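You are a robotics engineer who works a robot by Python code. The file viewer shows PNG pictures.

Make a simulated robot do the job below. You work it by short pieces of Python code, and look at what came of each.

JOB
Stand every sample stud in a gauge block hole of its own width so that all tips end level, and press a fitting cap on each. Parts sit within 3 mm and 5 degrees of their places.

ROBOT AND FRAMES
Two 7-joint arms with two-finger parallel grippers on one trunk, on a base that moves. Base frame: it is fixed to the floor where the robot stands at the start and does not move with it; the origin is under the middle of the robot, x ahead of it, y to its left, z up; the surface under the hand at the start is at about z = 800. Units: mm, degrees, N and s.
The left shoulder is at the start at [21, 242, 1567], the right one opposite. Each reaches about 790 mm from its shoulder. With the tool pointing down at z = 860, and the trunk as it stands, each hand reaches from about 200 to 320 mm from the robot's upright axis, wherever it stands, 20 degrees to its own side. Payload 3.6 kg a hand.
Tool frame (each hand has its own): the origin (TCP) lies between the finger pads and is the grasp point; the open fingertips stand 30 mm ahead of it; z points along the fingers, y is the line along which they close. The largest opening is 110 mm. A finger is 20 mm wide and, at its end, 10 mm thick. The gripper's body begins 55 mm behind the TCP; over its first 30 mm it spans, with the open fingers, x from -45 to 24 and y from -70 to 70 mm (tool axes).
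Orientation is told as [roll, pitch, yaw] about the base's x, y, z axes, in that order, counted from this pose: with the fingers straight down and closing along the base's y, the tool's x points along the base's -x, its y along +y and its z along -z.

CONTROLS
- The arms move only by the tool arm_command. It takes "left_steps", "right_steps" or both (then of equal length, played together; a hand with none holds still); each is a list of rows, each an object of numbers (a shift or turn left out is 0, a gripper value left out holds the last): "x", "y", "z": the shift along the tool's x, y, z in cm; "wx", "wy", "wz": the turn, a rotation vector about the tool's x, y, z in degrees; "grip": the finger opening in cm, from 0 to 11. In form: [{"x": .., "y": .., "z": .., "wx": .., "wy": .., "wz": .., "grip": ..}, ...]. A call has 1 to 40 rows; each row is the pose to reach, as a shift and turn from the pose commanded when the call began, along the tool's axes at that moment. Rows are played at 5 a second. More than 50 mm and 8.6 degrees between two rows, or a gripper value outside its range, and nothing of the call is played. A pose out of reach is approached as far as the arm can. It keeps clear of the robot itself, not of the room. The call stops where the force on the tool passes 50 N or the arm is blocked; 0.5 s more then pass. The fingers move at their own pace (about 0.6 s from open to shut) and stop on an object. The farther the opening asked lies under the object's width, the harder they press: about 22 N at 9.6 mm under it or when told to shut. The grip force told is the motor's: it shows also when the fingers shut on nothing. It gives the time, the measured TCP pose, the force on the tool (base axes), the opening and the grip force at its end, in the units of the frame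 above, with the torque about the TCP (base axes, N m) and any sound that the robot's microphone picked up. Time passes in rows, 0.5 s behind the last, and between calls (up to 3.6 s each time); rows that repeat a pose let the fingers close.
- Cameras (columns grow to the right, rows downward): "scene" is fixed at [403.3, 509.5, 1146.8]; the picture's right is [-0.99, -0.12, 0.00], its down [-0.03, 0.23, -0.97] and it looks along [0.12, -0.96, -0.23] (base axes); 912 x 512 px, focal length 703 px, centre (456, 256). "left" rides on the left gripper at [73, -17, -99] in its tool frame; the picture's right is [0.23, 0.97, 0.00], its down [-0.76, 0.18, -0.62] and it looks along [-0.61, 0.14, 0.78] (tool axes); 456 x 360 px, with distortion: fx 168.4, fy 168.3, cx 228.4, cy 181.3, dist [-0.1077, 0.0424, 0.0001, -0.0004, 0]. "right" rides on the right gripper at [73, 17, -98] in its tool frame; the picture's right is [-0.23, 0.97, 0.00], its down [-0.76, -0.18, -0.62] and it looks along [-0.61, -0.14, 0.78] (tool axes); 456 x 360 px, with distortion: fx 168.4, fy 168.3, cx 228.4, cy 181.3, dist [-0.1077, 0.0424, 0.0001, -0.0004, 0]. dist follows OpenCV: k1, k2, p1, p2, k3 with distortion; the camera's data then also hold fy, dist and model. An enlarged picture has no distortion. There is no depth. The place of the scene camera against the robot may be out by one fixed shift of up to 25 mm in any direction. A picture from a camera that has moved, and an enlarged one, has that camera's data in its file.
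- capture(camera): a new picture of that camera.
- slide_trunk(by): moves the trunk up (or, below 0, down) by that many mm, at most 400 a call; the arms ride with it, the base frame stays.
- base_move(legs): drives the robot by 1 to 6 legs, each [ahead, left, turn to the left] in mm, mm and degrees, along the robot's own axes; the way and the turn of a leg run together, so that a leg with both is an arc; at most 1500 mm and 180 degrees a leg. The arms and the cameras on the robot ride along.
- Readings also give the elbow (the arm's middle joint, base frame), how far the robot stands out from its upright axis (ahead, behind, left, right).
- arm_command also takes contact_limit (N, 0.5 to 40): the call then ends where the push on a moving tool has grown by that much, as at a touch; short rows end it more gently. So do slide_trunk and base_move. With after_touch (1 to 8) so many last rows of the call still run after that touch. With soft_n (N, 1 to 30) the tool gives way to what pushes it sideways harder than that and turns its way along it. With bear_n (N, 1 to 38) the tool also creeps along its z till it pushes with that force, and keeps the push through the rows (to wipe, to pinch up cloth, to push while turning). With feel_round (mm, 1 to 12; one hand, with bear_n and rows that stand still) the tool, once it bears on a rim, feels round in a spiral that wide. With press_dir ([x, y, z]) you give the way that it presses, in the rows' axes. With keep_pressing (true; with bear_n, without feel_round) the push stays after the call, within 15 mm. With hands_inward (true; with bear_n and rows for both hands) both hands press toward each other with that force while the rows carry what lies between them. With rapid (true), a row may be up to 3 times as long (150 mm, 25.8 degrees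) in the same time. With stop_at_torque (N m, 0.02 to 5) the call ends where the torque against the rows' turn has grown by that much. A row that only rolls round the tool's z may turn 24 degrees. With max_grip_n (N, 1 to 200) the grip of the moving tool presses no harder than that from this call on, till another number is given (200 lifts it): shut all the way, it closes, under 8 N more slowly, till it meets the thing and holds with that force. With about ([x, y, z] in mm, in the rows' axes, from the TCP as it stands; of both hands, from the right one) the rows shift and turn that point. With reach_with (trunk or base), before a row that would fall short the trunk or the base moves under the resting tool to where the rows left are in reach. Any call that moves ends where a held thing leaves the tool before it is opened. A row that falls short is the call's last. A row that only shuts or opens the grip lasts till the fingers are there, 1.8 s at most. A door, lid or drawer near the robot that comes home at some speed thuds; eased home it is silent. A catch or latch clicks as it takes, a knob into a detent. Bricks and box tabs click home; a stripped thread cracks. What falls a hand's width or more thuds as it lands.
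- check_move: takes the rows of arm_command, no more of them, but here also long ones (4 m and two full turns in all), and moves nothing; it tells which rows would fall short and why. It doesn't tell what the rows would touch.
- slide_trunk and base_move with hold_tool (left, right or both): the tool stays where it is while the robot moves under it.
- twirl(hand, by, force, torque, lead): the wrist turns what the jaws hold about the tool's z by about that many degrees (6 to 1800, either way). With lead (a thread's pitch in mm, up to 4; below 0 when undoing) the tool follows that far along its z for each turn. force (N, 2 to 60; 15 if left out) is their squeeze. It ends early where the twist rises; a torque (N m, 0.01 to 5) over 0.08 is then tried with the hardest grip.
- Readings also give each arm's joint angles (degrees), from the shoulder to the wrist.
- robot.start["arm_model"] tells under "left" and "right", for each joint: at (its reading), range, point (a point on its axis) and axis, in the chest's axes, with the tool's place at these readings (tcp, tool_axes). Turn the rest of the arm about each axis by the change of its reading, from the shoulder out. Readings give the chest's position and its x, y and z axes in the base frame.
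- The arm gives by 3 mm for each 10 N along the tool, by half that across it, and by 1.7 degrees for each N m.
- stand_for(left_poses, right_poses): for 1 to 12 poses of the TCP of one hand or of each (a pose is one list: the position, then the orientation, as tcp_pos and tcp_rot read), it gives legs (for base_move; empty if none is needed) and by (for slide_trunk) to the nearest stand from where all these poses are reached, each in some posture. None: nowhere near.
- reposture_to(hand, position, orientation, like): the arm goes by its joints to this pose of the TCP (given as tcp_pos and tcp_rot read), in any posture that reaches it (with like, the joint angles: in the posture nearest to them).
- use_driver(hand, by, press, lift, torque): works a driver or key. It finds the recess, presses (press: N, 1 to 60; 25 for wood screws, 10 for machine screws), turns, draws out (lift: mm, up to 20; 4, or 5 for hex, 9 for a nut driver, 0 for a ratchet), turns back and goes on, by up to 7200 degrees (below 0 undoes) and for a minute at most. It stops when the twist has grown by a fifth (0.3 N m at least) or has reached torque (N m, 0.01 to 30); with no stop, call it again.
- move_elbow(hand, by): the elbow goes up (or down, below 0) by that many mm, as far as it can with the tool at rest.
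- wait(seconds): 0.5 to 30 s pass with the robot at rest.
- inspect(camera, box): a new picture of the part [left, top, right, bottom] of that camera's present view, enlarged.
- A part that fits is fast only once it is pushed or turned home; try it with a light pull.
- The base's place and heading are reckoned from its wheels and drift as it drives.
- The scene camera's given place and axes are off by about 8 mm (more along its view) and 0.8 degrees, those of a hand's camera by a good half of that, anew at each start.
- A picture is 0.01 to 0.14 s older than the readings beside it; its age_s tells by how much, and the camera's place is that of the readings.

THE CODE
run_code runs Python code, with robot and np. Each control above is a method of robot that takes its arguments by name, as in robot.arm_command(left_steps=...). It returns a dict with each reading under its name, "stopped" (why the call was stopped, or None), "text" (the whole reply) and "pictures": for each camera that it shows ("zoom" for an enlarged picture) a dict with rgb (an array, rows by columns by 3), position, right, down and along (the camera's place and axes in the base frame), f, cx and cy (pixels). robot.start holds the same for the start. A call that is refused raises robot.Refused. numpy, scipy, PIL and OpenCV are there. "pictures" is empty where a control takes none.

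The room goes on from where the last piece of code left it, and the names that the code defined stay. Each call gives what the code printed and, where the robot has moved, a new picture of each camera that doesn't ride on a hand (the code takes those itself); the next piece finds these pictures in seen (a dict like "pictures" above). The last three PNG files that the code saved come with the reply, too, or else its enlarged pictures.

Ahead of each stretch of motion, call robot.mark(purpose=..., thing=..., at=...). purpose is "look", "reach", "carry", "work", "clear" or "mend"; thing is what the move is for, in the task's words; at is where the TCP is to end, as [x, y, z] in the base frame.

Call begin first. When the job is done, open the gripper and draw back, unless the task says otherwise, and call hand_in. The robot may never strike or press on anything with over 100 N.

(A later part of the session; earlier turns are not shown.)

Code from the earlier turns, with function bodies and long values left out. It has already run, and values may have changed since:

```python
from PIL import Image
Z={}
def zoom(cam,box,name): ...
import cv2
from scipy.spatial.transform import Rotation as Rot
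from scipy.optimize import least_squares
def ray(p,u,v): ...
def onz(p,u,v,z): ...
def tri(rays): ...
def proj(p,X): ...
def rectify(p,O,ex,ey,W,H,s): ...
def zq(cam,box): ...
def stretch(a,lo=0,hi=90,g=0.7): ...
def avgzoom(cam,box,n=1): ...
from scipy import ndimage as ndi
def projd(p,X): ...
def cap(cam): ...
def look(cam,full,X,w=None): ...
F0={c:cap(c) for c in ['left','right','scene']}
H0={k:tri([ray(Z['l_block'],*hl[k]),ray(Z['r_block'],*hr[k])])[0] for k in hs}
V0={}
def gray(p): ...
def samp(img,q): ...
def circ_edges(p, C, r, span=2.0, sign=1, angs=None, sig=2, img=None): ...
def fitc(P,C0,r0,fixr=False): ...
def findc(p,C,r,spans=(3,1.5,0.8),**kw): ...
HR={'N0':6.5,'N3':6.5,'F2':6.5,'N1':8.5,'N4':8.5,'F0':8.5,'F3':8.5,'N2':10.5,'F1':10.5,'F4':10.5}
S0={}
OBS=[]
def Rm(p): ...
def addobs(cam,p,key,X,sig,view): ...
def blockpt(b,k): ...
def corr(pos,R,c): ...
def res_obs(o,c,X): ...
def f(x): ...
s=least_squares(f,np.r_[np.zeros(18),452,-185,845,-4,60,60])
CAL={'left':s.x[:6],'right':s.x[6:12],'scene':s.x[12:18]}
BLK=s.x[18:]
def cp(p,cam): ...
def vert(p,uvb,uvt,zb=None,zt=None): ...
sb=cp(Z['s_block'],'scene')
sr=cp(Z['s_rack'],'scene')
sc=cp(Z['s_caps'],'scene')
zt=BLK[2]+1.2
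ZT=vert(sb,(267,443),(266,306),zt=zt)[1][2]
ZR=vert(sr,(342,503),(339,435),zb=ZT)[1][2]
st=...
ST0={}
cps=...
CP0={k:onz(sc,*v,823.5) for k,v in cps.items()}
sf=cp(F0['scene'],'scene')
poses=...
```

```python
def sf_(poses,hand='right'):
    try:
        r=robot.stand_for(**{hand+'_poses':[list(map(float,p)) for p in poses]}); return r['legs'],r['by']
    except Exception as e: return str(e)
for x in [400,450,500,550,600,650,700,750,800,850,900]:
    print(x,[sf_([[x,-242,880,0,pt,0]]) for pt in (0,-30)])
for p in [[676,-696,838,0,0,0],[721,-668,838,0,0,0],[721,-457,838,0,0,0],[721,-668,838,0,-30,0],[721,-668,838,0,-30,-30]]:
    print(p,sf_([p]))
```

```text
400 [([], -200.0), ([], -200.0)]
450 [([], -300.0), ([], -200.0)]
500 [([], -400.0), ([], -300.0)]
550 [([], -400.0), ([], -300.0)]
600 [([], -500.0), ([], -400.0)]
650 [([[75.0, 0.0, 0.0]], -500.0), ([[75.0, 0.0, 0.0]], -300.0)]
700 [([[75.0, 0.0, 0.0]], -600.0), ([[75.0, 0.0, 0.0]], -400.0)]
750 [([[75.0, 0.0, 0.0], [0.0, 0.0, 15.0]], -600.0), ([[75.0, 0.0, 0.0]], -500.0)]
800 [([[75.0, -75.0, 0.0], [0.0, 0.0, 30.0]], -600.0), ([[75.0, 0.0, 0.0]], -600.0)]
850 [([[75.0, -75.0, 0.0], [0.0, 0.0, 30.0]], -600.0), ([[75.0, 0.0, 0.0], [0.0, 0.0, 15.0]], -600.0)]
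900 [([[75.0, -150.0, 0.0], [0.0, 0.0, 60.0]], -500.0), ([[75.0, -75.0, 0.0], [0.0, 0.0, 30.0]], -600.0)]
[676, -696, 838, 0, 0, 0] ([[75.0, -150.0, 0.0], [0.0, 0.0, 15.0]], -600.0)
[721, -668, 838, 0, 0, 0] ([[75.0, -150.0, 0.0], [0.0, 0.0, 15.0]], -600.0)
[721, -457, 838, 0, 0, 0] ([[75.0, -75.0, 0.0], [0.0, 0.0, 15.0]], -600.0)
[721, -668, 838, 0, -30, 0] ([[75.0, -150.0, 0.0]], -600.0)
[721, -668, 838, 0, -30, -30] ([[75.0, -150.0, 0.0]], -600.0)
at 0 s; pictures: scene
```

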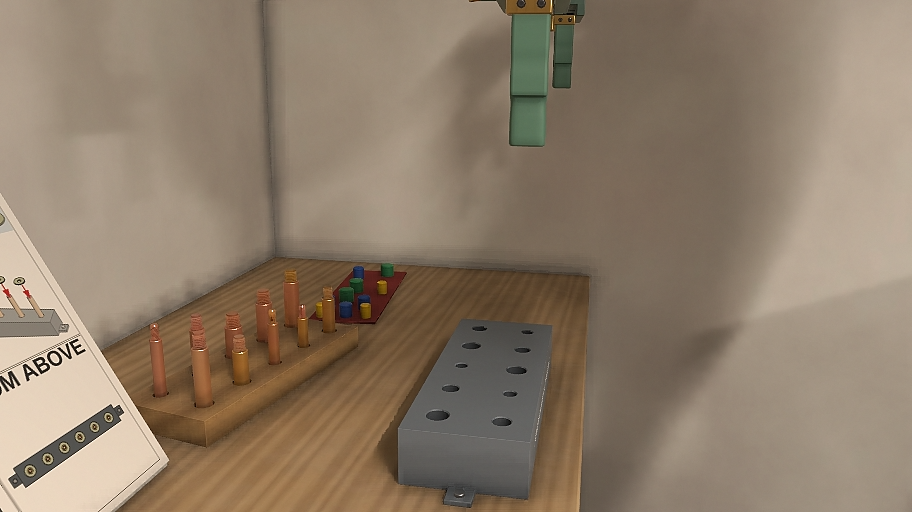

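```python
holesP=lambda yaw,pt=0:[[415,-295,900,0,pt,yaw],[430,-62,900,0,pt,yaw],[415,-295,1000,0,pt,yaw],[430,-62,1000,0,pt,yaw],[490,-66,920,0,pt,yaw]]
for m in [0,20,40]:
  for yaw in [0,-15]:
    print('studs',m,yaw,sf_(holesP(yaw)+[[783+m,-121,890,0,0,yaw],[783+m,-121,950,0,0,yaw],[724+m,-344,890,0,0,yaw]]))
for m in [0,20]:
  for yaw,pt in [(0,0),(-30,0),(0,-15),(-30,-15),(-30,-30)]:
    print('caps',m,yaw,pt,sf_(holesP(yaw,pt)+[[721+m,-668-m,838,0,pt,yaw],[676+m,-695-m,838,0,pt,yaw],[721+m,-457,838,0,pt,yaw]]))
a=zq('left',[170,0,330,60]); b=zq('right',[130,0,330,70])
Image.fromarray(np.hstack([a['rgb'],b['rgb']])).save('base.png')
```

```text
studs 0 0 ([[75.0, -75.0, 0.0], [0.0, 0.0, 60.0]], -200.0)
studs 0 -15 ([[75.0, -75.0, 0.0], [0.0, 0.0, 60.0]], -200.0)
studs 20 0 (None, None)
studs 20 -15 (None, None)
studs 40 0 (None, None)
studs 40 -15 (None, None)
caps 0 0 0 (None, None)
caps 0 -30 0 (None, None)
caps 0 0 -15 (None, None)
caps 0 -30 -15 (None, None)
caps 0 -30 -30 ([[0.0, -150.0, 0.0]], -600.0)
caps 20 0 0 (None, None)
caps 20 -30 0 (None, None)
caps 20 0 -15 (None, None)
caps 20 -30 -15 (None, None)
caps 20 -30 -30 ([[0.0, -150.0, 0.0]], -600.0)
at 0 s; pictures: scene, base.png
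```

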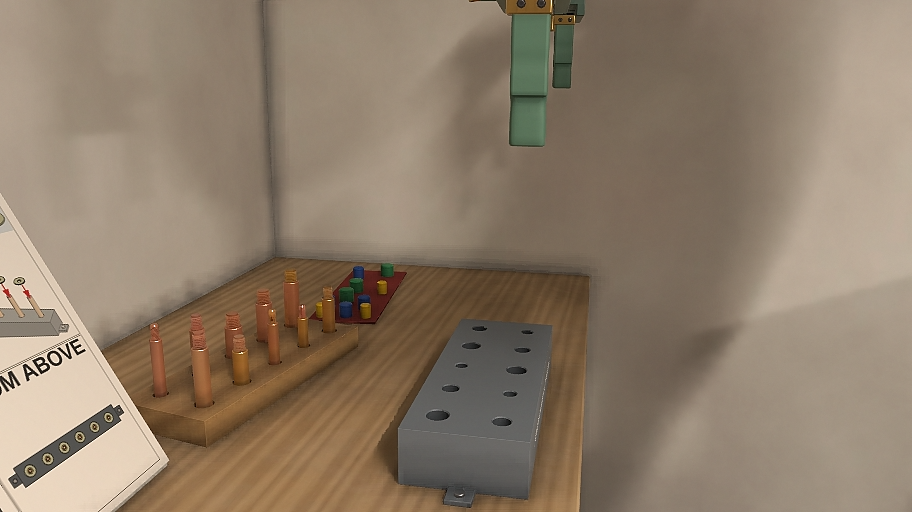

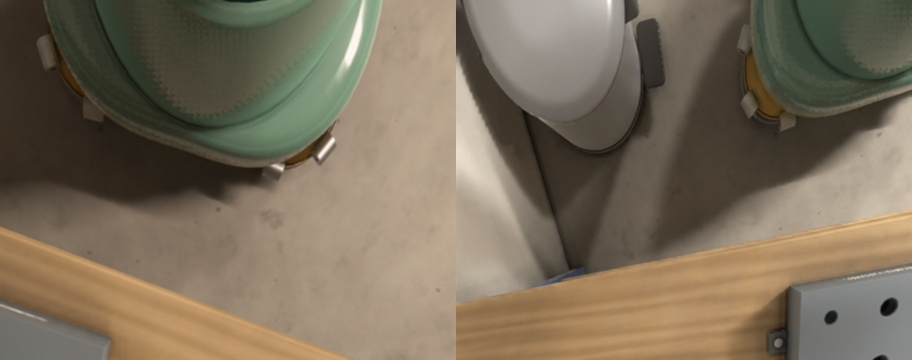

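```python
ac,bc=cp(a,'left'),cp(b,'right')
print('base L',[onz(ac,*uv,60) for uv in [(40,50),(95,118),(200,155),(275,178),(333,148)]])
print('base R',[onz(bc,*uv,60) for uv in [(282,40),(290,105),(335,127),(440,102)]])
print('bin',[onz(bc,*uv,10) for uv in [(208,20),(208,85),(185,110),(140,153),(90,130)]],'wall',[onz(bc,*uv,0) for uv in [(72,120),(113,265)]])
print('bin top',[onz(bc,*uv,400) for uv in [(167,10),(160,90),(110,120)]])
fr=cp(F0['right'],'right'); fl=cp(F0['left'],'left')
print('table corner',onz(fr,111,95,ZT),onz(fr,177,221,ZT))
# card corners: right cam (362,171) bottom right, (401,263) top right ; left cam (190,190)
print('card',onz(fr,362.5,171,ZT),onz(fl,190.5,190,ZT),onz(fl,299,211,ZT))
X,e=tri([ray(sf,0,193),ray(fr,377,205)]); print(X,e)
for t in np.linspace(0,1,6):
    u,v=362.5+t*(401-362.5),171+t*(263-171)
    o,d=ray(fr,u,v); o2,d1=ray(sf,168,466); _,d2=ray(sf,0,193); n=np.cross(d1,d2); print(o+d*((o2-o)@n)/(d@n))
AM=robot.start['arm_model']
def fk(q,hand='right'):
    m=AM[hand]; R=np.eye(3); t=np.zeros(3); pts=[];axs=[]
    for i in range(7):
        p=np.array(m['point'][i]); a=np.array(m['axis'][i]); a=a/np.linalg.norm(a)
        pts.append(R@p+t); axs.append(R@a)
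        Ri=Rot.from_rotvec(a*np.radians(q[i]-m['at'][i])).as_matrix()
        t=t+R@(p-Ri@p); R=R@Ri
    return R@np.array(m['tcp'])+t, R@np.array(m['tool_axes']).T, np.array(pts), np.array(axs)
for e_ in [2,10,20,30,60,90,120,135,144]:
    q=list(AM['right']['at']); q[3]=e_; P=fk(q)[2]; print(e_,np.linalg.norm(P[5]-P[1]).round(1))
```

```text
base L [array([ 125.47, -265.76,   60.  ]), array([ 182.05, -165.34,   60.  ]), array([184.12,  30.33,  60.  ]), array([181.25, 177.18,  60.  ]), array([119.26, 265.97,  60.  ])]
base R [array([  34.82, -237.96,   60.  ]), array([ 131.06, -231.64,   60.  ]), array([ 188.95, -132.74,   60.  ]), array([201.96, 101.73,  60.  ])]
bin [array([ -38.41, -382.11,   10.  ]), array([  50.71, -405.07,   10.  ]), array([  76.5 , -468.24,   10.  ]), array([ 121.54, -599.24,   10.  ]), array([  56.96, -703.31,   10.  ])] wall [array([  29.83, -740.39,    0.  ]), array([ 323.04, -763.  ,    0.  ])]
bin top [array([  46.05, -454.85,  400.  ]), array([ 117.67, -490.62,  400.  ]), array([ 130.63, -582.52,  400.  ])]
table corner [ 316.66 -749.14  801.97] [ 836.32 -785.92  801.97]
card [732.64 -32.78 801.97] [734.76 -35.92 801.97] [747.72 378.45 801.97]
[810.01 -33.29 987.71] [np.float64(73.24366582716407), np.float64(73.24366582716394)]
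[730.84 -34.48 803.95]
[765.16 -36.93 865.3 ]
[796.6  -39.09 921.69]
[825.61 -41.24 973.4 ]
[ 852.54  -43.72 1020.54]
[ 877.63  -46.76 1063.14]
2 600.9
10 602.8
20 601.0
30 594.7
60 548.9
90 465.8
120 351.1
135 284.4
144 242.0
at 0 s; pictures: none, as the robot has not moved
```

```python
from scipy.spatial.transform import Slerp
R0=np.diag([-1.,1,-1])
def RR(rpy): return Rot.from_euler('xyz',rpy,degrees=True).as_matrix()@R0
def rpy_of(R): return Rot.from_matrix(R@R0.T).as_euler('xyz',degrees=True)
LAST=dict(robot.start)
def upd(r):
    global LAST
    if 'right_tcp_pos' in r: LAST=r
    return r
def pose(hand='right'): return np.array(LAST[hand+'_tcp_pos'],float),RR(LAST[hand+'_tcp_rot'])
def path(P0,Rs,g0,wps,acc=14.,wmax=7.5,n=None):
    # wps: dicts p, R (opt), g (opt, mm), v (mm per row), b (blend radius at this point)
    P=[np.array(P0,float)];Q=[Rs];G=[g0];V=[];B=[0]
    for w in wps:
        P.append(np.array(w['p'],float)); Q.append(w.get('R',Q[-1])); G.append(w.get('g',G[-1])); V.append(w.get('v',42)); B.append(w.get('b',25))
    P=np.array(P); m=len(wps); L=np.maximum(np.linalg.norm(np.diff(P,axis=0),axis=1),1e-6)
    u=np.linspace(0,m,m*300+1)
    X=np.stack([np.interp(u,np.arange(m+1),P[:,j]) for j in range(3)],1)
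    for i in range(1,m):
        b=min(B[i],L[i-1]*.5,L[i]*.5)
        if b<=0.01: continue
        ua,ub=i-b/L[i-1],i+b/L[i]; s=(u>=ua)&(u<=ub)
        t=np.where(u[s]<=i,.5*(u[s]-ua)/(i-ua),.5+.5*(u[s]-i)/(ub-i))[:,None]
        A=P[i]+(P[i-1]-P[i])*b/L[i-1]; C=P[i]+(P[i+1]-P[i])*b/L[i]
        X[s]=(1-t)**2*A+2*t*(1-t)*P[i]+t*t*C
    sl=Slerp(np.arange(m+1),Rot.from_matrix(np.array(Q))); Rr=sl(u)
    ang=np.degrees((Rr[:-1].inv()*Rr[1:]).magnitude()); d=np.linalg.norm(np.diff(X,axis=0),axis=1)
    vm=np.array(V,float)[np.minimum(u[:-1].astype(int),m-1)]
    ds=np.maximum(np.maximum(d,ang*vm/wmax),1e-5)
    v=np.r_[0,vm[1:],0]
    for i in range(1,len(v)): v[i]=min(v[i],np.sqrt(v[i-1]**2+2*acc*ds[i-1]))
    for i in range(len(v)-2,-1,-1): v[i]=min(v[i],np.sqrt(v[i+1]**2+2*acc*ds[i]))
    T=np.r_[0,np.cumsum(2*ds/(v[:-1]+v[1:]))]
    N=n or max(1,int(np.ceil(T[-1])))
    uu=np.clip(np.interp(np.linspace(0,T[-1],N+1)[1:],T,u),0,m)
    Xs=np.stack([np.interp(uu,u,X[:,j]) for j in range(3)],1)
    Gs=[None]*N if all('g' not in w for w in wps) else np.interp(uu,np.arange(m+1),G)
    return list(zip(Xs,sl(uu).as_matrix(),Gs))
def rows_of(P0,Rs,pts):
    out=[]
    for X,R,g in pts:
        d=Rs.T@(X-P0)/10; w=np.degrees(Rot.from_matrix(Rs.T@R).as_rotvec())
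        r=dict(zip(['x','y','z','wx','wy','wz'],[round(float(v),4) for v in np.r_[d,w]]))
        if g is not None: r['grip']=round(float(np.clip(g,0,110))/10,3)
        out.append(r)
    return out
def plan(wps,hand='right',g0=None,**kw):
    P0,Rs=pose(hand)
    return rows_of(P0,Rs,path(P0,Rs,LAST[hand+'_gripper_width'] if g0 is None else g0,wps,**kw))
def brief(r,hand='right'):
    print('stop:',r['stopped'],'| t',r['t'],'pos',r[hand+'_tcp_pos'],'rot',r[hand+'_tcp_rot'],'F',r[hand+'_ft_force'],'T',r[hand+'_ft_torque'],'w',r[hand+'_gripper_width'],'gf',r[hand+'_gripper_force'],'q',r[hand+'_joint angles'],'elb',r[hand+'_elbow'],[ (k,v) for k,v in r.items() if 'sound' in k or 'hear' in k])
rr=plan([dict(p=[505,-215,1150],R=RR([0,0,0]),g=40)],n=14)
lr=plan([dict(p=[190,340,1160],R=RR([0,0,30]))],hand='left',n=14)
print(len(rr),len(lr),max(np.linalg.norm(np.diff([[r['x'],r['y'],r['z']] for r in lr],axis=0),axis=1)))
print(robot.check_move(left_steps=lr,right_steps=rr)['text'])
```

```text
14 14 3.6776034818887147
every row is in reach
at 0 s; pictures: scene
```

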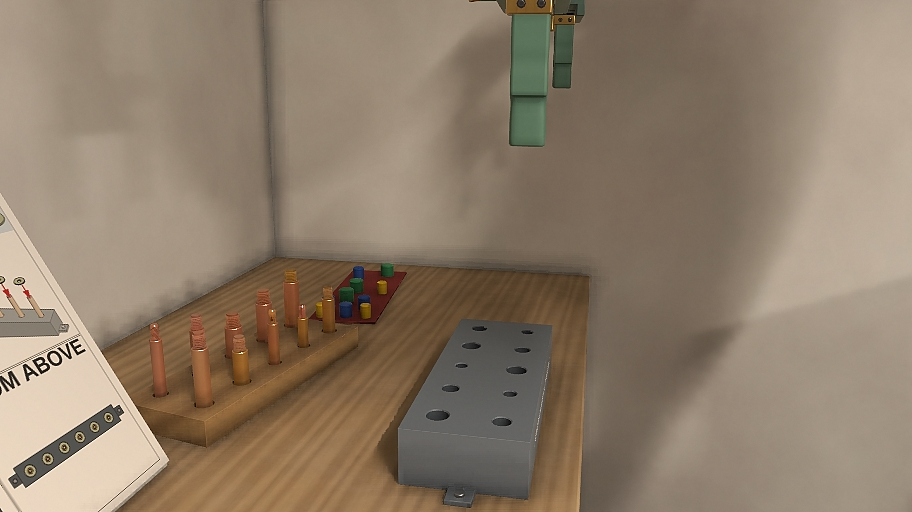

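```python
FT={}
FT['scene_L']=zq('scene',[470,70,622,155]); FT['scene_R']=zq('scene',[490,15,642,100])
FT['r_neg110']=zq('right',[125,150,201,210]); FT['r_pos110']=zq('right',[265,125,341,185])
Image.fromarray(FT['scene_L']['rgb']).save('ft_s.png')
Image.fromarray(np.hstack([FT['r_neg110']['rgb'],FT['r_pos110']['rgb']])).resize((1824,720),Image.BICUBIC).save('ft_r.png')
START=dict(robot.start)
```

```text
at 0 s; pictures: ft_s.png, ft_r.png
```

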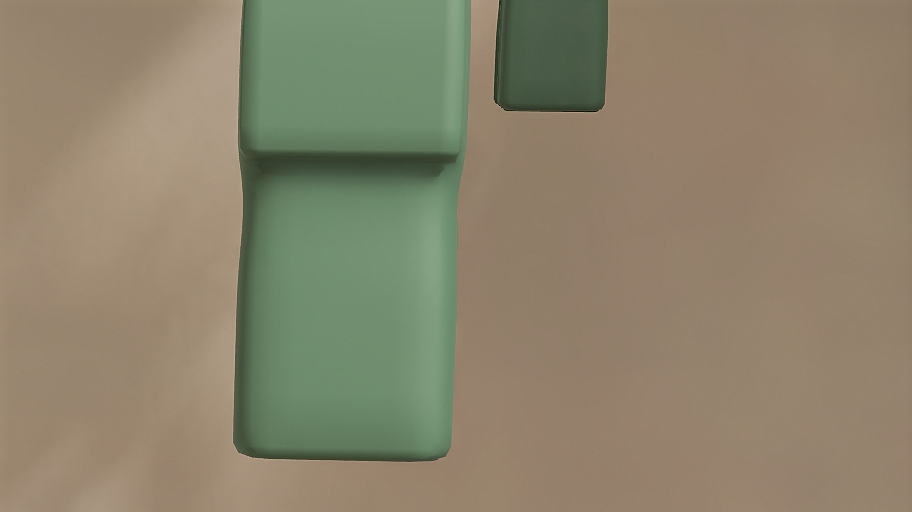

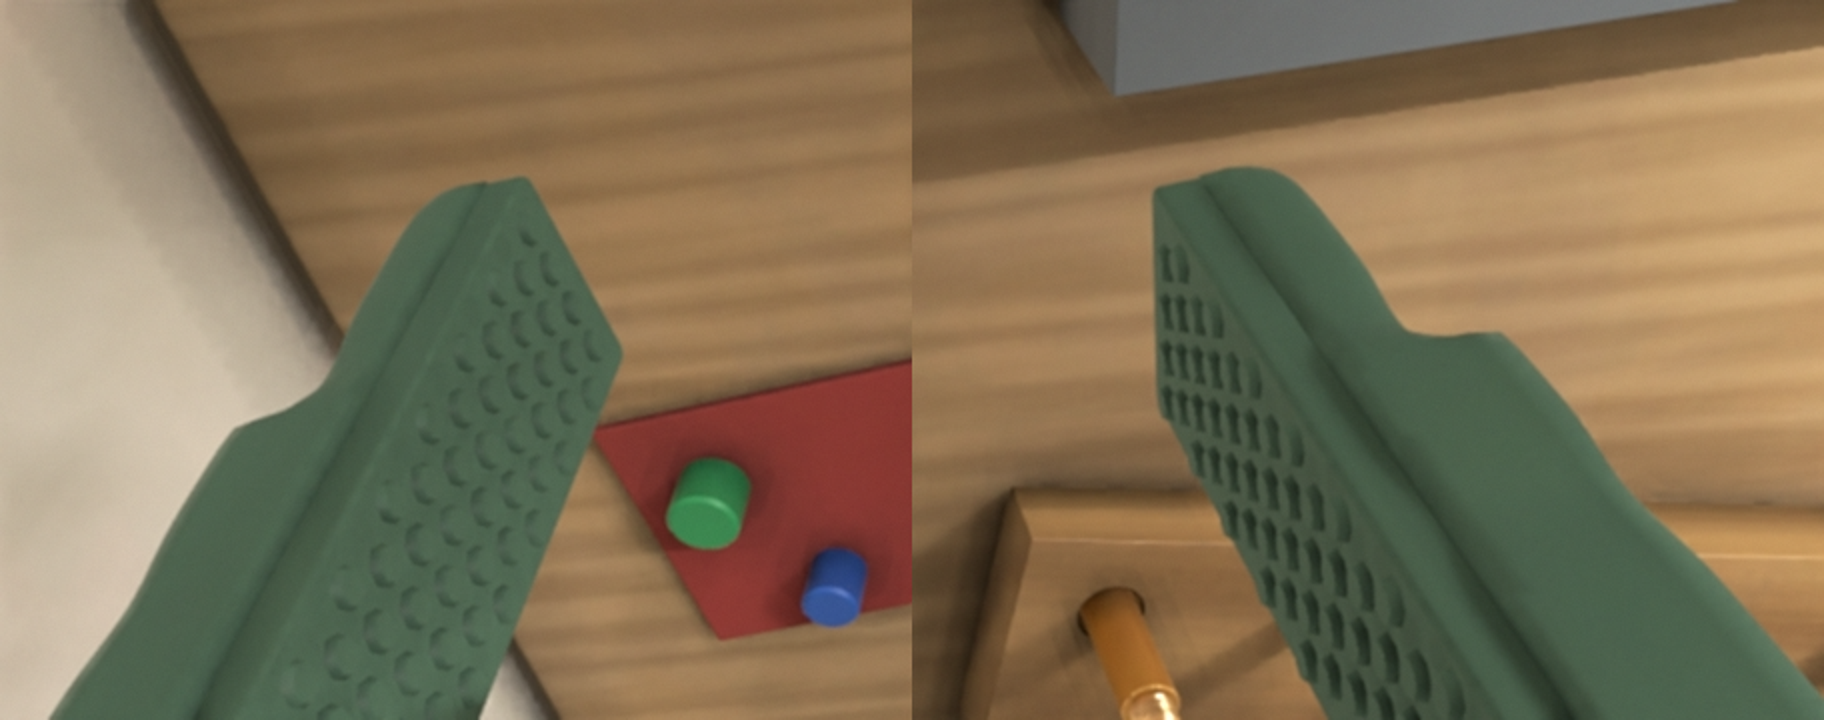

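```python
P,R=pose()
for nm,sy in [('r_neg110',-1),('r_pos110',1)]:
    for sx in (1,-1):
        X=P+R@np.array([10*sx,sy*54.9,30]); print(nm,sx,proj(FT[nm],X)*2,proj(cp(FT[nm],'right'),X)*2)
PL,RL=pose('left')
for sx in (1,-1):
    X=PL+RL@np.array([10*sx,58,30]); print('sceneL',proj(cp(FT['scene_L'],'scene'),X))
    X=P+R@np.array([10*sx,58,30]); print('sceneR',proj(cp(FT['scene_L'],'scene'),X))
robot.mark(purpose='reach',thing='sample studs (going in over the gauge block)',at=[505,-215,1150])
r=upd(robot.arm_command(left_steps=lr,right_steps=rr)); print(r['text']); print(r['pictures'].keys())
```

```text
r_neg110 1 [496.67 142.39] [508.61 136.28]
r_neg110 -1 [606.14 342.24] [612.3  328.93]
r_pos110 1 [308.27 137.92] [250.97 144.29]
r_pos110 -1 [306.83 379.98] [253.39 374.12]
sceneL [440.83 455.66]
sceneR [611.24 117.94]
sceneL [238.67 451.6 ]
sceneR [512.64 116.75]
t: 3.3
left_tcp_pos: [189.3, 340.7, 1158.2]
left_tcp_rot: [-0.1, -0.2, 30.1]
left_ft_force: [-0.9, 0.2, 0.5]
left_ft_torque: [-0.01, 0.02, 0.01]
left_gripper_width: 109.7
left_gripper_force: 0.0
left_joint angles: [-27.8, 15.0, 14.7, 133.3, 72.4, -136.6, 81.6]
left_elbow: [-94.8, 330.8, 1288.8]
right_tcp_pos: [504.6, -213.6, 1150.3]
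right_tcp_rot: [0.3, 0.0, -0.1]
right_ft_force: [0.3, 0.1, -0.5]
right_ft_torque: [0.0, 0.03, -0.01]
right_gripper_width: 39.9
right_gripper_force: 0.1
right_joint angles: [49.1, 24.7, -58.6, 65.9, 84.0, -101.7, 64.2]
right_elbow: [251.6, -347.8, 1386.2]
left joints allow a turn about the tool's z of: [280.0, -70.0]
right joints allow a turn about the tool's z of: [110.0, -230.0]
trunk travel left (down, up): [-680.0, 83.0]
robot x, y, heading: [1.0, -0.0, 0.0]
stands out: [562.0, 272.0, 406.0, 428.0]
chest position: [1.0, -0.7, 1567.4]
chest axes: [[1.0, 0.0, -0.0021], [0.0, 1.0, -0.0001], [0.0021, 0.0001, 1.0]]
dict_keys([])
at 3 s; pictures: scene
```

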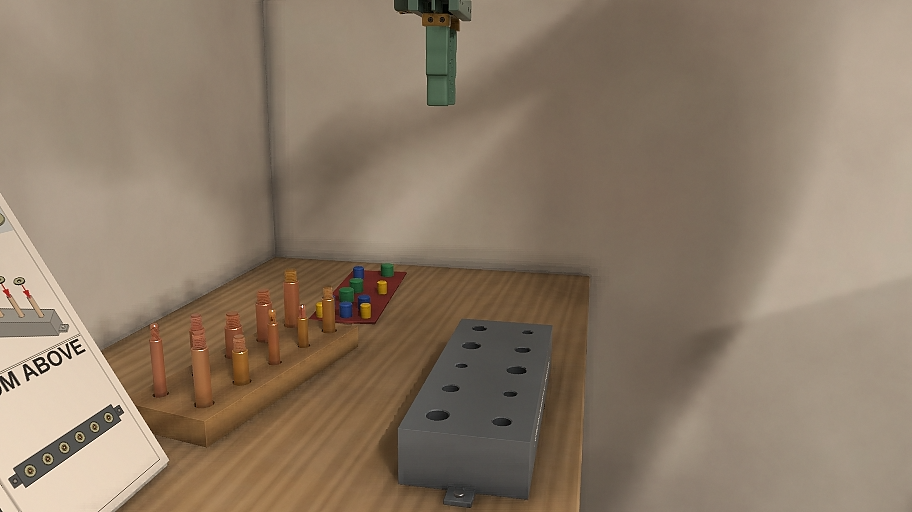

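```python
r=upd(robot.capture(camera='right')); print(r.keys()); F1={'right':r['pictures']['right'],'left':cap('left'),'scene':cap('scene')}
print(F1['right']['position'], LAST['right_tcp_pos'])
Image.fromarray(np.hstack([F1['left']['rgb'],F1['right']['rgb']])).resize((1824,720),Image.BICUBIC).save('f1.png')
KS=[r_+str(i) for r_ in 'NF' for i in range(5)]
V1={}
tiles=[]
for k in KS:
    X=blockpt(BLK,k); V1[k]=look('right',cp(F1['right'],'right'),X)
    tiles.append(stretch(rectify(cp(V1[k],'right'),X+[15,15,0],[0,-1,0],[-1,0,0],30,30,8),0,130))
Image.fromarray(np.vstack([np.hstack(tiles[:5]),np.hstack(tiles[5:])])).save('holes1.png')
P,R=pose(); POSE1=(P,R,39.9)
FT['r_neg40']=look('right',F1['right'],P+R@[0,-20,22]); FT['r_pos40']=look('right',F1['right'],P+R@[0,20,22]); FT['scene_R1']=zq('scene',[365,40,517,125])
Image.fromarray(np.hstack([FT['r_neg40']['rgb'],FT['r_pos40']['rgb']])).resize((1824,720),Image.BICUBIC).save('ft_r.png')
```

```text
dict_keys(['stopped', 'text', 'taken', 'pictures'])
[ 431.6 -196.4 1246.3] [504.6, -213.6, 1150.3]
at 3 s; pictures: f1.png, holes1.png, ft_r.png
```

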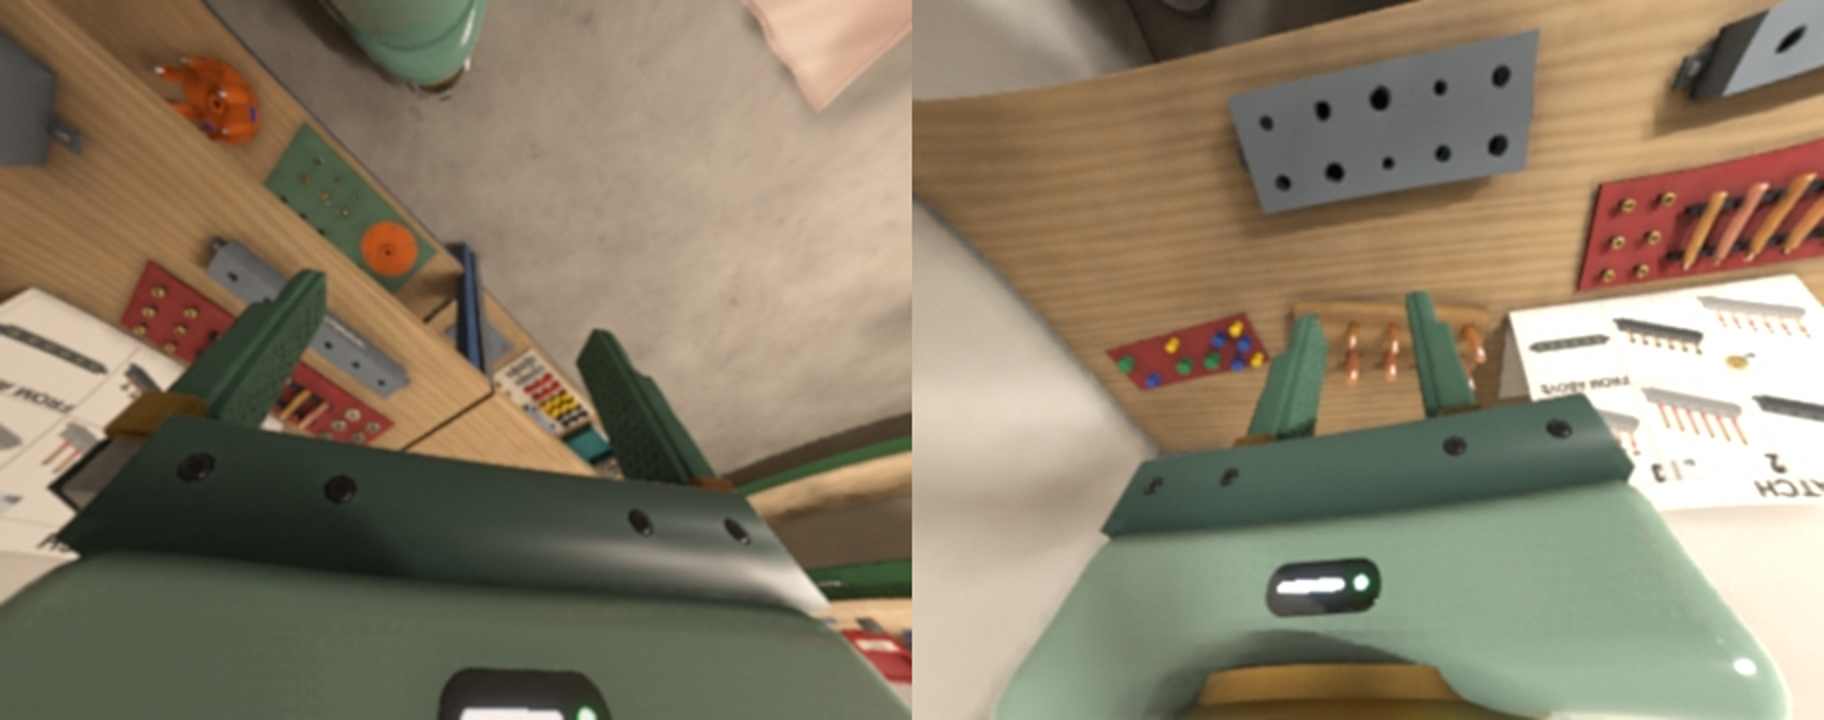

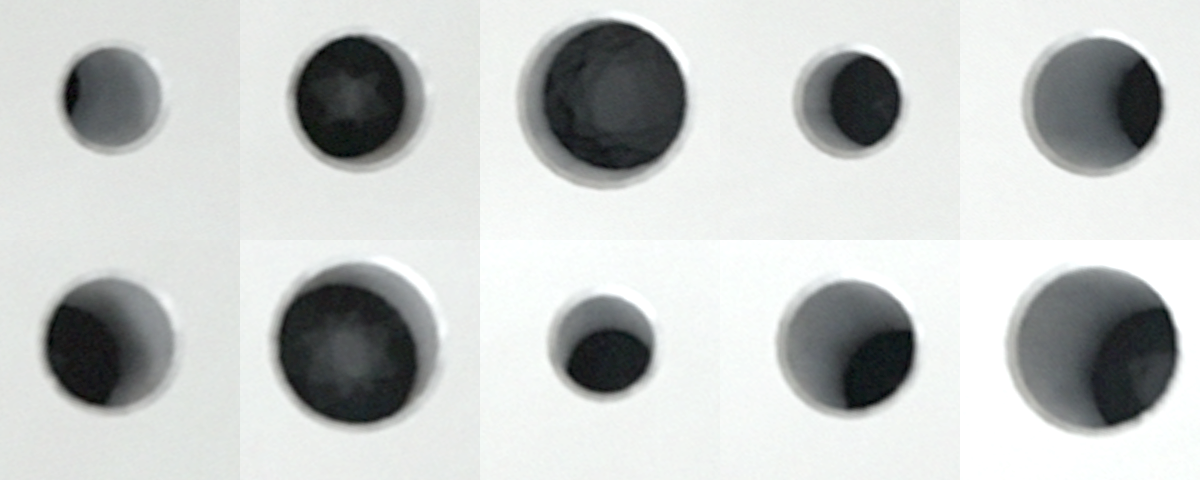

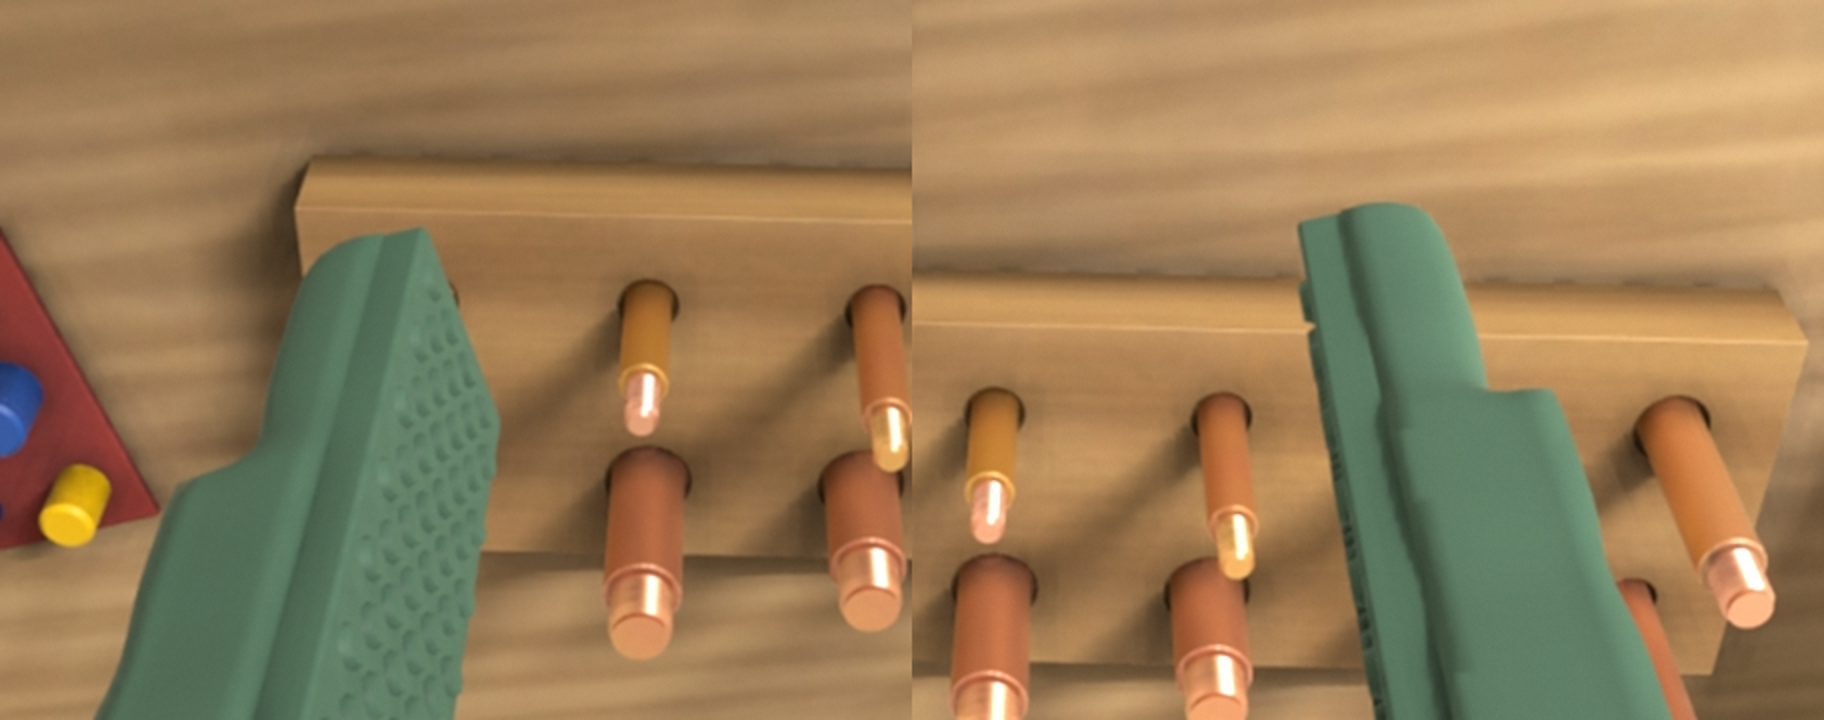

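```python
HR={k:{6.5:6.4,8.5:8.4,10.5:10.45}[v] for k,v in HR.items()}
def hole_edge(p,X,r):
    # inner edge of the chamfer: search only near the expected radius
    C,r2,e,q=findc(p,X,r,spans=(3,1.2))
    return C,r2,e
def depth_scan(p,C,r):
    o=p['position']; img=ndi.gaussian_filter(gray(p),0.7); angs=np.radians(np.arange(0,360,3)); e=np.stack([np.cos(angs),np.sin(angs),0*angs],-1)
    ds=np.arange(10,56,0.25); sc_=[]
    for d in ds:
        B=C-[0,0,d]; Pm=B+e*r
        T=o+(Pm-o)*(C[2]-o[2])/(B[2]-o[2]); vis=np.linalg.norm((T-C)[:,:2],axis=1)<r-0.7
        if vis.sum()<4: sc_.append(0); continue
        sc_.append(np.sum((samp(img,proj(p,B+e*(r+.3)))-samp(img,proj(p,B+e*(r-.3))))[vis])/max(vis.sum(),20))
    i=int(np.argmax(sc_)); return ds[i],sc_[i]
for k in KS:
    p=cp(V1[k],'right'); X=blockpt(BLK,k)+[3,1.5,0]
    C,r2,e=hole_edge(p,X,HR[k])
    C,r2,e,q=findc(p,C,HR[k],spans=(0.7,0.5))
    print(k,C,round(r2,2),round(e,2),depth_scan(p,C,r2))
    # store as ray in the uncorrected picture
    uv=proj(p,C); o,d=ray(V1[k],*uv); addobs('right',V1[k],k,o+d*400,0.2,'right1')
```

```text
N0 [ 416.31 -293.77  853.82] 6.17 0.05 (np.float64(43.0), np.float64(9.093802642822265))
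N1 [ 419.84 -236.56  853.82] 8.1 0.05 (np.float64(18.75), np.float64(20.964559749681122))
N2 [ 423.13 -178.68  853.82] 10.59 0.15 (np.float64(53.5), np.float64(19.984301017992426))
N3 [ 426.88 -121.13  853.82] 6.75 0.14 (np.float64(24.0), np.float64(14.539575750177557))
N4 [430.43 -63.7  853.82] 8.8 0.14 (np.float64(37.25), np.float64(6.393802765877016))
F0 [ 473.43 -297.19  853.82] 8.11 0.06 (np.float64(13.25), np.float64(7.167806422456782))
F1 [ 477.17 -240.13  853.82] 10.07 0.06 (np.float64(19.25), np.float64(17.8723419787837))
F2 [ 480.91 -182.86  853.82] 6.15 0.07 (np.float64(30.0), np.float64(14.729313243519176))
F3 [ 484.41 -124.79  853.82] 8.66 0.15 (np.float64(44.0), np.float64(7.060454519171464))
F4 [487.8  -67.47 853.82] 10.63 0.22 (np.float64(32.25), np.float64(6.391991248497596))
at 3 s; pictures: none, as the robot has not moved
```

```python
from scipy.special import ndtr
def pixrays(p,X,rad):
    angs=np.linspace(0,2*np.pi,24); q=proj(p,np.asarray(X)+rad*np.stack([np.cos(angs),np.sin(angs),0*angs],-1))
    H,W=p['rgb'].shape[:2]
    u0,v0=np.maximum(q.min(0),0).astype(int); u1,v1=np.minimum(q.max(0)+1,[W-1,H-1]).astype(int)
    stp=max(1,int(np.sqrt((u1-u0)*(v1-v0)/9000)))
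    uu,vv=np.meshgrid(np.arange(u0,u1,stp),np.arange(v0,v1,stp)); uu=uu.ravel(); vv=vv.ravel()
    d=((uu+PIX-p['cx'])/p['f'])[:,None]*p['right']+((vv+PIX-p['cy'])/p['f'])[:,None]*p['down']+p['along']
    s=d[:,:2]/-d[:,2:]; T=p['position'][:2]+s*(p['position'][2]-X[2])
    m=np.linalg.norm(T-X[:2],axis=1)<rad
    return T[m],s[m],gray(p)[vv[m],uu[m]]
PIX=0.0
def holefit(p,X,r,d0=None,c=1.2,freer=False,gam=1.0):
    # X: centre of the inner edge (c under the top)
    X=np.asarray(X,float); T,s,I=pixrays(p,X,r+4.2); I=(I/100.)**gam
    def model(x):
        cx,cy,d,rr,w=x; V=T-[cx,cy]
        r1=np.linalg.norm(V-s*c,axis=1); r2=np.linalg.norm(V,axis=1); V3=V+s*(d-c); r3=np.linalg.norm(V3,axis=1)
        a=ndtr((rr+c-r1)/w); b=np.minimum(ndtr((rr-r2)/w),a); e=ndtr((rr-r3)/w)
        th=np.arctan2(V[:,1],V[:,0])
        ss=(s*s).sum(1); vs=(V*s).sum(1); t=(-vs+np.sqrt(np.maximum(vs*vs-ss*(r2*r2-rr*rr),0)))/np.maximum(ss,1e-6); t=np.clip(t,0,d)
        Wp=V+s*t[:,None]; tw=np.arctan2(Wp[:,1],Wp[:,0])
        Fo=lambda h,n:[np.ones_like(h)]+[f(j*h) for j in range(1,n+1) for f in (np.cos,np.sin)]
        A=[(1-a),(1-a)*V[:,0]/10,(1-a)*V[:,1]/10]+[(a-b)*f for f in Fo(th,3)]+[b*(1-e)*f for f in Fo(tw,2)]+[b*(1-e)*t/30,b*(1-e)*(t/30)**2,b*e,b*e*np.minimum(r3/rr,1)**2]
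        A=np.array(A).T; k=np.linalg.solve(A.T@A+1e-3*np.eye(A.shape[1]),A.T@I); return A@k-I
    x=np.array([X[0],X[1],d0 or 35,r,0.25])
    if d0 is None:
        ds=np.arange(14,54,2.); x[2]=ds[np.argmin([np.sum(model([x[0],x[1],d,r,.3])**2) for d in ds])]
    fr=[0,1,2,3,4] if freer else [0,1,2,4]
    def f(y):
        z=x.copy(); z[fr]=y; return model(z)
    so=least_squares(f,x[fr],x_scale=np.array([.1,.1,1,.1,.05])[fr],max_nfev=25); x[fr]=so.x
    return np.array([x[0],x[1],X[2]]),x[2],x[3],x[4],np.sqrt(np.mean(so.fun**2))*100
HR={k:{6.4:6.25,8.4:8.25,10.45:10.25}[v] for k,v in HR.items()}
OLD=list(OBS); OBS=[]
def add_c(cam,praw,key,Xc,sig,view):
    uv=proj(cp(praw,cam),Xc); o,d=ray(praw,*uv); addobs(cam,praw,key,o+d*400,sig,view)
for view,cam,VV,off in [('right1','right',V1,[2.2,1.3,0]),('right0','right',{k:V0['right',k] for k in KS},[0,0,0]),('left0','left',{k:V0['left',k] for k in KS},[0,0,0]),('scene','scene',{k:V0['scene',k] for k in KS},[0,0,0])]:
    for k in KS:
        p=cp(VV[k],cam); C,d,r_,w,e=holefit(p,blockpt(BLK,k)+off,HR[k],freer=True)
        tn=np.linalg.norm((C-p['position'])[:2])/(p['position'][2]-C[2])
        print(view,k,C,'d %.1f r %.2f w %.2f e %.1f  tan %.2f maxd %.0f'%(d,r_,w,e,tn,2*r_/tn))
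        add_c(cam,VV[k],k,C,0.15,view)
```

```text
right1 N0 [ 416.36 -293.76  853.82] d 44.0 r 6.15 w 0.28 e 2.8  tan 0.25 maxd 50
right1 N1 [ 419.8  -235.87  853.82] d 12.0 r 7.62 w 0.42 e 3.9  tan 0.10 maxd 148
right1 N2 [ 422.61 -178.44  853.82] d 58.8 r 9.99 w 0.32 e 5.1  tan 0.05 maxd 436
right1 N3 [ 426.39 -121.09  853.82] d 27.9 r 6.08 w 0.37 e 5.1  tan 0.19 maxd 65
right1 N4 [430.02 -63.62 853.82] d 27.8 r 8.24 w 0.39 e 5.3  tan 0.33 maxd 50
right1 F0 [ 473.45 -297.24  853.82] d 29.4 r 8.14 w 0.31 e 2.7  tan 0.28 maxd 58
right1 F1 [ 477.23 -240.09  853.82] d 61.2 r 10.16 w 0.27 e 4.8  tan 0.16 maxd 123
right1 F2 [ 481.22 -182.82  853.82] d 34.8 r 5.81 w 0.50 e 4.0  tan 0.14 maxd 86
right1 F3 [ 484.91 -125.16  853.82] d 44.2 r 7.80 w 0.49 e 4.8  tan 0.23 maxd 69
right1 F4 [487.75 -67.23 853.82] d 30.8 r 10.15 w 0.50 e 5.5  tan 0.35 maxd 57
right0 N0 [ 413.92 -295.16  853.82] d 16.3 r 6.12 w 0.33 e 2.0  tan 0.42 maxd 29
right0 N1 [ 417.31 -236.44  853.82] d 20.1 r 8.25 w 0.53 e 4.3  tan 0.55 maxd 30
right0 N2 [ 421.07 -178.3   853.82] d 12.0 r 10.48 w 0.49 e 5.3  tan 0.68 maxd 31
right0 N3 [ 424.46 -120.66  853.82] d 17.5 r 6.55 w 0.49 e 6.7  tan 0.81 maxd 16
right0 N4 [428.35 -62.6  853.82] d 19.4 r 8.45 w 0.57 e 8.6  tan 0.94 maxd 18
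right0 F0 [ 471.44 -298.71  853.82] d 27.9 r 8.14 w 0.36 e 2.7  tan 0.52 maxd 32
right0 F1 [ 475.07 -241.18  853.82] d 14.1 r 10.04 w 0.40 e 3.1  tan 0.62 maxd 32
right0 F2 [ 478.89 -182.33  853.82] d 11.3 r 6.15 w 0.56 e 5.1  tan 0.74 maxd 17
right0 F3 [ 482.42 -124.27  853.82] d 18.2 r 8.31 w 0.56 e 6.4  tan 0.86 maxd 19
right0 F4 [486.51 -67.3  853.82] d 10.5 r 10.09 w 0.36 e 3.6  tan 0.98 maxd 21
left0 N0 [ 413.39 -294.7   853.82] d 10.5 r 6.28 w 0.27 e 1.8  tan 0.82 maxd 15
left0 N1 [ 417.19 -236.63  853.82] d 15.2 r 8.26 w 0.28 e 2.4  tan 0.67 maxd 25
left0 N2 [ 420.93 -178.55  853.82] d 18.7 r 10.26 w 0.28 e 2.7  tan 0.53 maxd 39
left0 N3 [ 424.77 -120.48  853.82] d 12.3 r 6.26 w 0.28 e 2.5  tan 0.40 maxd 31
left0 N4 [428.44 -62.31 853.82] d 18.4 r 8.25 w 0.28 e 2.7  tan 0.29 maxd 56
left0 F0 [ 471.45 -298.59  853.82] d 13.3 r 8.24 w 0.31 e 2.4  tan 0.88 maxd 19
left0 F1 [ 475.1  -240.45  853.82] d 17.2 r 10.18 w 0.34 e 2.9  tan 0.74 maxd 27
left0 F2 [ 479.01 -182.36  853.82] d 11.5 r 6.16 w 0.33 e 2.1  tan 0.62 maxd 20
left0 F3 [ 482.77 -124.18  853.82] d 15.7 r 8.26 w 0.33 e 2.5  tan 0.51 maxd 32
left0 F4 [486.64 -66.16 853.82] d 19.7 r 10.26 w 0.34 e 3.0  tan 0.43 maxd 48
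scene N0 [ 413.27 -294.42  853.82] d 55867.9 r 6.44 w 0.11 e 5.0  tan 2.76 maxd 5
scene N1 [ 417.09 -236.29  853.82] d -4967.3 r 8.42 w 0.08 e 5.7  tan 2.56 maxd 7
scene N2 [ 420.92 -178.15  853.82] d -4547.2 r 10.40 w 0.07 e 7.3  tan 2.36 maxd 9
scene N3 [ 424.73 -120.09  853.82] d 66248.0 r 6.41 w 0.06 e 5.7  tan 2.16 maxd 6
scene N4 [428.54 -62.05 853.82] d 12959.8 r 8.38 w 0.05 e 5.9  tan 1.96 maxd 9
scene F0 [ 471.19 -298.29  853.82] d 69060.3 r 8.45 w 0.09 e 4.7  tan 2.78 maxd 6
scene F1 [ 474.99 -240.11  853.82] d -5338.4 r 10.41 w 0.07 e 6.9  tan 2.58 maxd 8
scene F2 [ 478.78 -181.98  853.82] d -35065.8 r 6.43 w 0.07 e 6.5  tan 2.39 maxd 5
scene F3 [ 482.58 -123.91  853.82] d 4987.8 r 8.40 w 0.06 e 5.5  tan 2.19 maxd 8
scene F4 [486.35 -65.88 853.82] d 10.6 r 10.37 w 0.06 e 5.5  tan 1.99 maxd 10
at 3 s; pictures: none, as the robot has not moved
```

```python
DEP={'N0':43,'F2':31,'N3':19,'N1':19,'F0':27,'N4':35,'F3':43,'N2':43,'F1':19,'F4':31}
def holefit2(p,X,r,d,c=1.2,w=None):
    X=np.asarray(X,float); T,s,I=pixrays(p,X,r+4.2); I=I/100.
    w=w or 0.65*np.linalg.norm(X-p['position'])/p['f']
    def model(x):
        cx,cy,rr=x; V=T-[cx,cy]
        r1=np.linalg.norm(V-s*c,axis=1); r2=np.linalg.norm(V,axis=1); V3=V+s*(d-c); r3=np.linalg.norm(V3,axis=1)
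        a=ndtr((rr+c-r1)/w); b=np.minimum(ndtr((rr-r2)/w),a); e=ndtr((rr-r3)/w)
        th=np.arctan2(V[:,1],V[:,0])
        ss=(s*s).sum(1); vs=(V*s).sum(1); t=(-vs+np.sqrt(np.maximum(vs*vs-ss*(r2*r2-rr*rr),0)))/np.maximum(ss,1e-6); t=np.clip(t,0,d)
        Wp=V+s*t[:,None]; tw=np.arctan2(Wp[:,1],Wp[:,0])
        Fo=lambda h,n:[np.ones_like(h)]+[f(j*h) for j in range(1,n+1) for f in (np.cos,np.sin)]
        A=[(1-a),(1-a)*V[:,0]/10,(1-a)*V[:,1]/10]+[(a-b)*f for f in Fo(th,1)]+[b*(1-e)*f for f in Fo(tw,1)]+[b*(1-e)*t/30,b*e,b*e*np.minimum(r3/rr,1)**2]
        A=np.array(A).T; k=np.linalg.solve(A.T@A+1e-2*np.eye(A.shape[1]),A.T@I); return A@k-I
    g=np.arange(-1.5,1.6,.5); c0=min([(np.sum(model([X[0]+i,X[1]+j,r])**2),i,j) for i in g for j in g])
    so=least_squares(model,[X[0]+c0[1],X[1]+c0[2],r],x_scale=.1,max_nfev=25); x=so.x
    return np.array([x[0],x[1],X[2]]),x[2],np.sqrt(np.mean(so.fun**2))*100
OBS=[]; tiles=[]
for view,cam,VV,off in [('right1','right',V1,[2.2,0,0]),('right0','right',{k:V0['right',k] for k in KS},[0,0,0]),('left0','left',{k:V0['left',k] for k in KS},[0,0,0]),('scene','scene',{k:V0['scene',k] for k in KS},[0,0,0])]:
    for k in KS:
        p=cp(VV[k],cam); X=blockpt(BLK,k); C,r_,e=holefit2(p,X+off,HR[k],DEP[k])
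        add_c(cam,VV[k],k,C,0.15 if view!='right0' else .3,view)
        if view=='right1':
            print(k,C-X,round(r_,2),round(e,1),depth_scan(p,C,r_))
            im=stretch(rectify(p,C+[15,15,0],[0,-1,0],[-1,0,0],30,30,8),0,130).copy(); o=p['position']
            for d,col in [(0,(0,255,0)),(DEP[k]-1.2,(255,0,0))]:
                an=np.radians(np.arange(0,360,10)); Pm=C-[0,0,d]+r_*np.stack([np.cos(an),np.sin(an),0*an],1); T=o+(Pm-o)*(C[2]-o[2])/(C[2]-d-o[2])
                for t in T: cv2.circle(im,(int(round((C[1]+15-t[1])*8)),int(round((C[0]+15-t[0])*8))),1,col,-1)
            tiles.append(im)
Image.fromarray(np.vstack([np.hstack(tiles[:5]),np.hstack(tiles[5:])])).save('holes1.png')
Image.fromarray(FT['scene_R1']['rgb']).save('ft_s.png')
```

```text
N0 [3.   1.01 0.  ] 6.11 3.2 (np.float64(42.5), np.float64(8.986528778076172))
N1 [2.7  0.14 0.  ] 8.08 3.2 (np.float64(18.25), np.float64(20.715683294802297))
N2 [ 2.6  -0.77  0.  ] 10.06 3.9 (np.float64(33.0), np.float64(21.51673190876589))
N3 [ 2.45 -1.56  0.  ] 6.14 3.5 (np.float64(16.0), np.float64(15.239884810014205))
N4 [ 2.27 -2.29  0.  ] 8.13 3.5 (np.float64(31.75), np.float64(7.171799630829782))
F0 [2.21 1.29 0.  ] 8.14 3.0 (np.float64(13.75), np.float64(7.204536600315825))
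F1 [2.11 0.34 0.  ] 10.03 4.0 (np.float64(19.0), np.float64(17.951025869332106))
F2 [ 2.04 -0.71  0.  ] 6.14 3.7 (np.float64(29.75), np.float64(14.180877685546875))
F3 [ 1.95 -1.43  0.  ] 8.11 3.6 (np.float64(39.0), np.float64(6.707029684995994))
F4 [ 1.66 -2.26  0.  ] 10.08 3.8 (np.float64(28.5), np.float64(6.730267333984375))
at 3 s; pictures: holes1.png, ft_s.png
```

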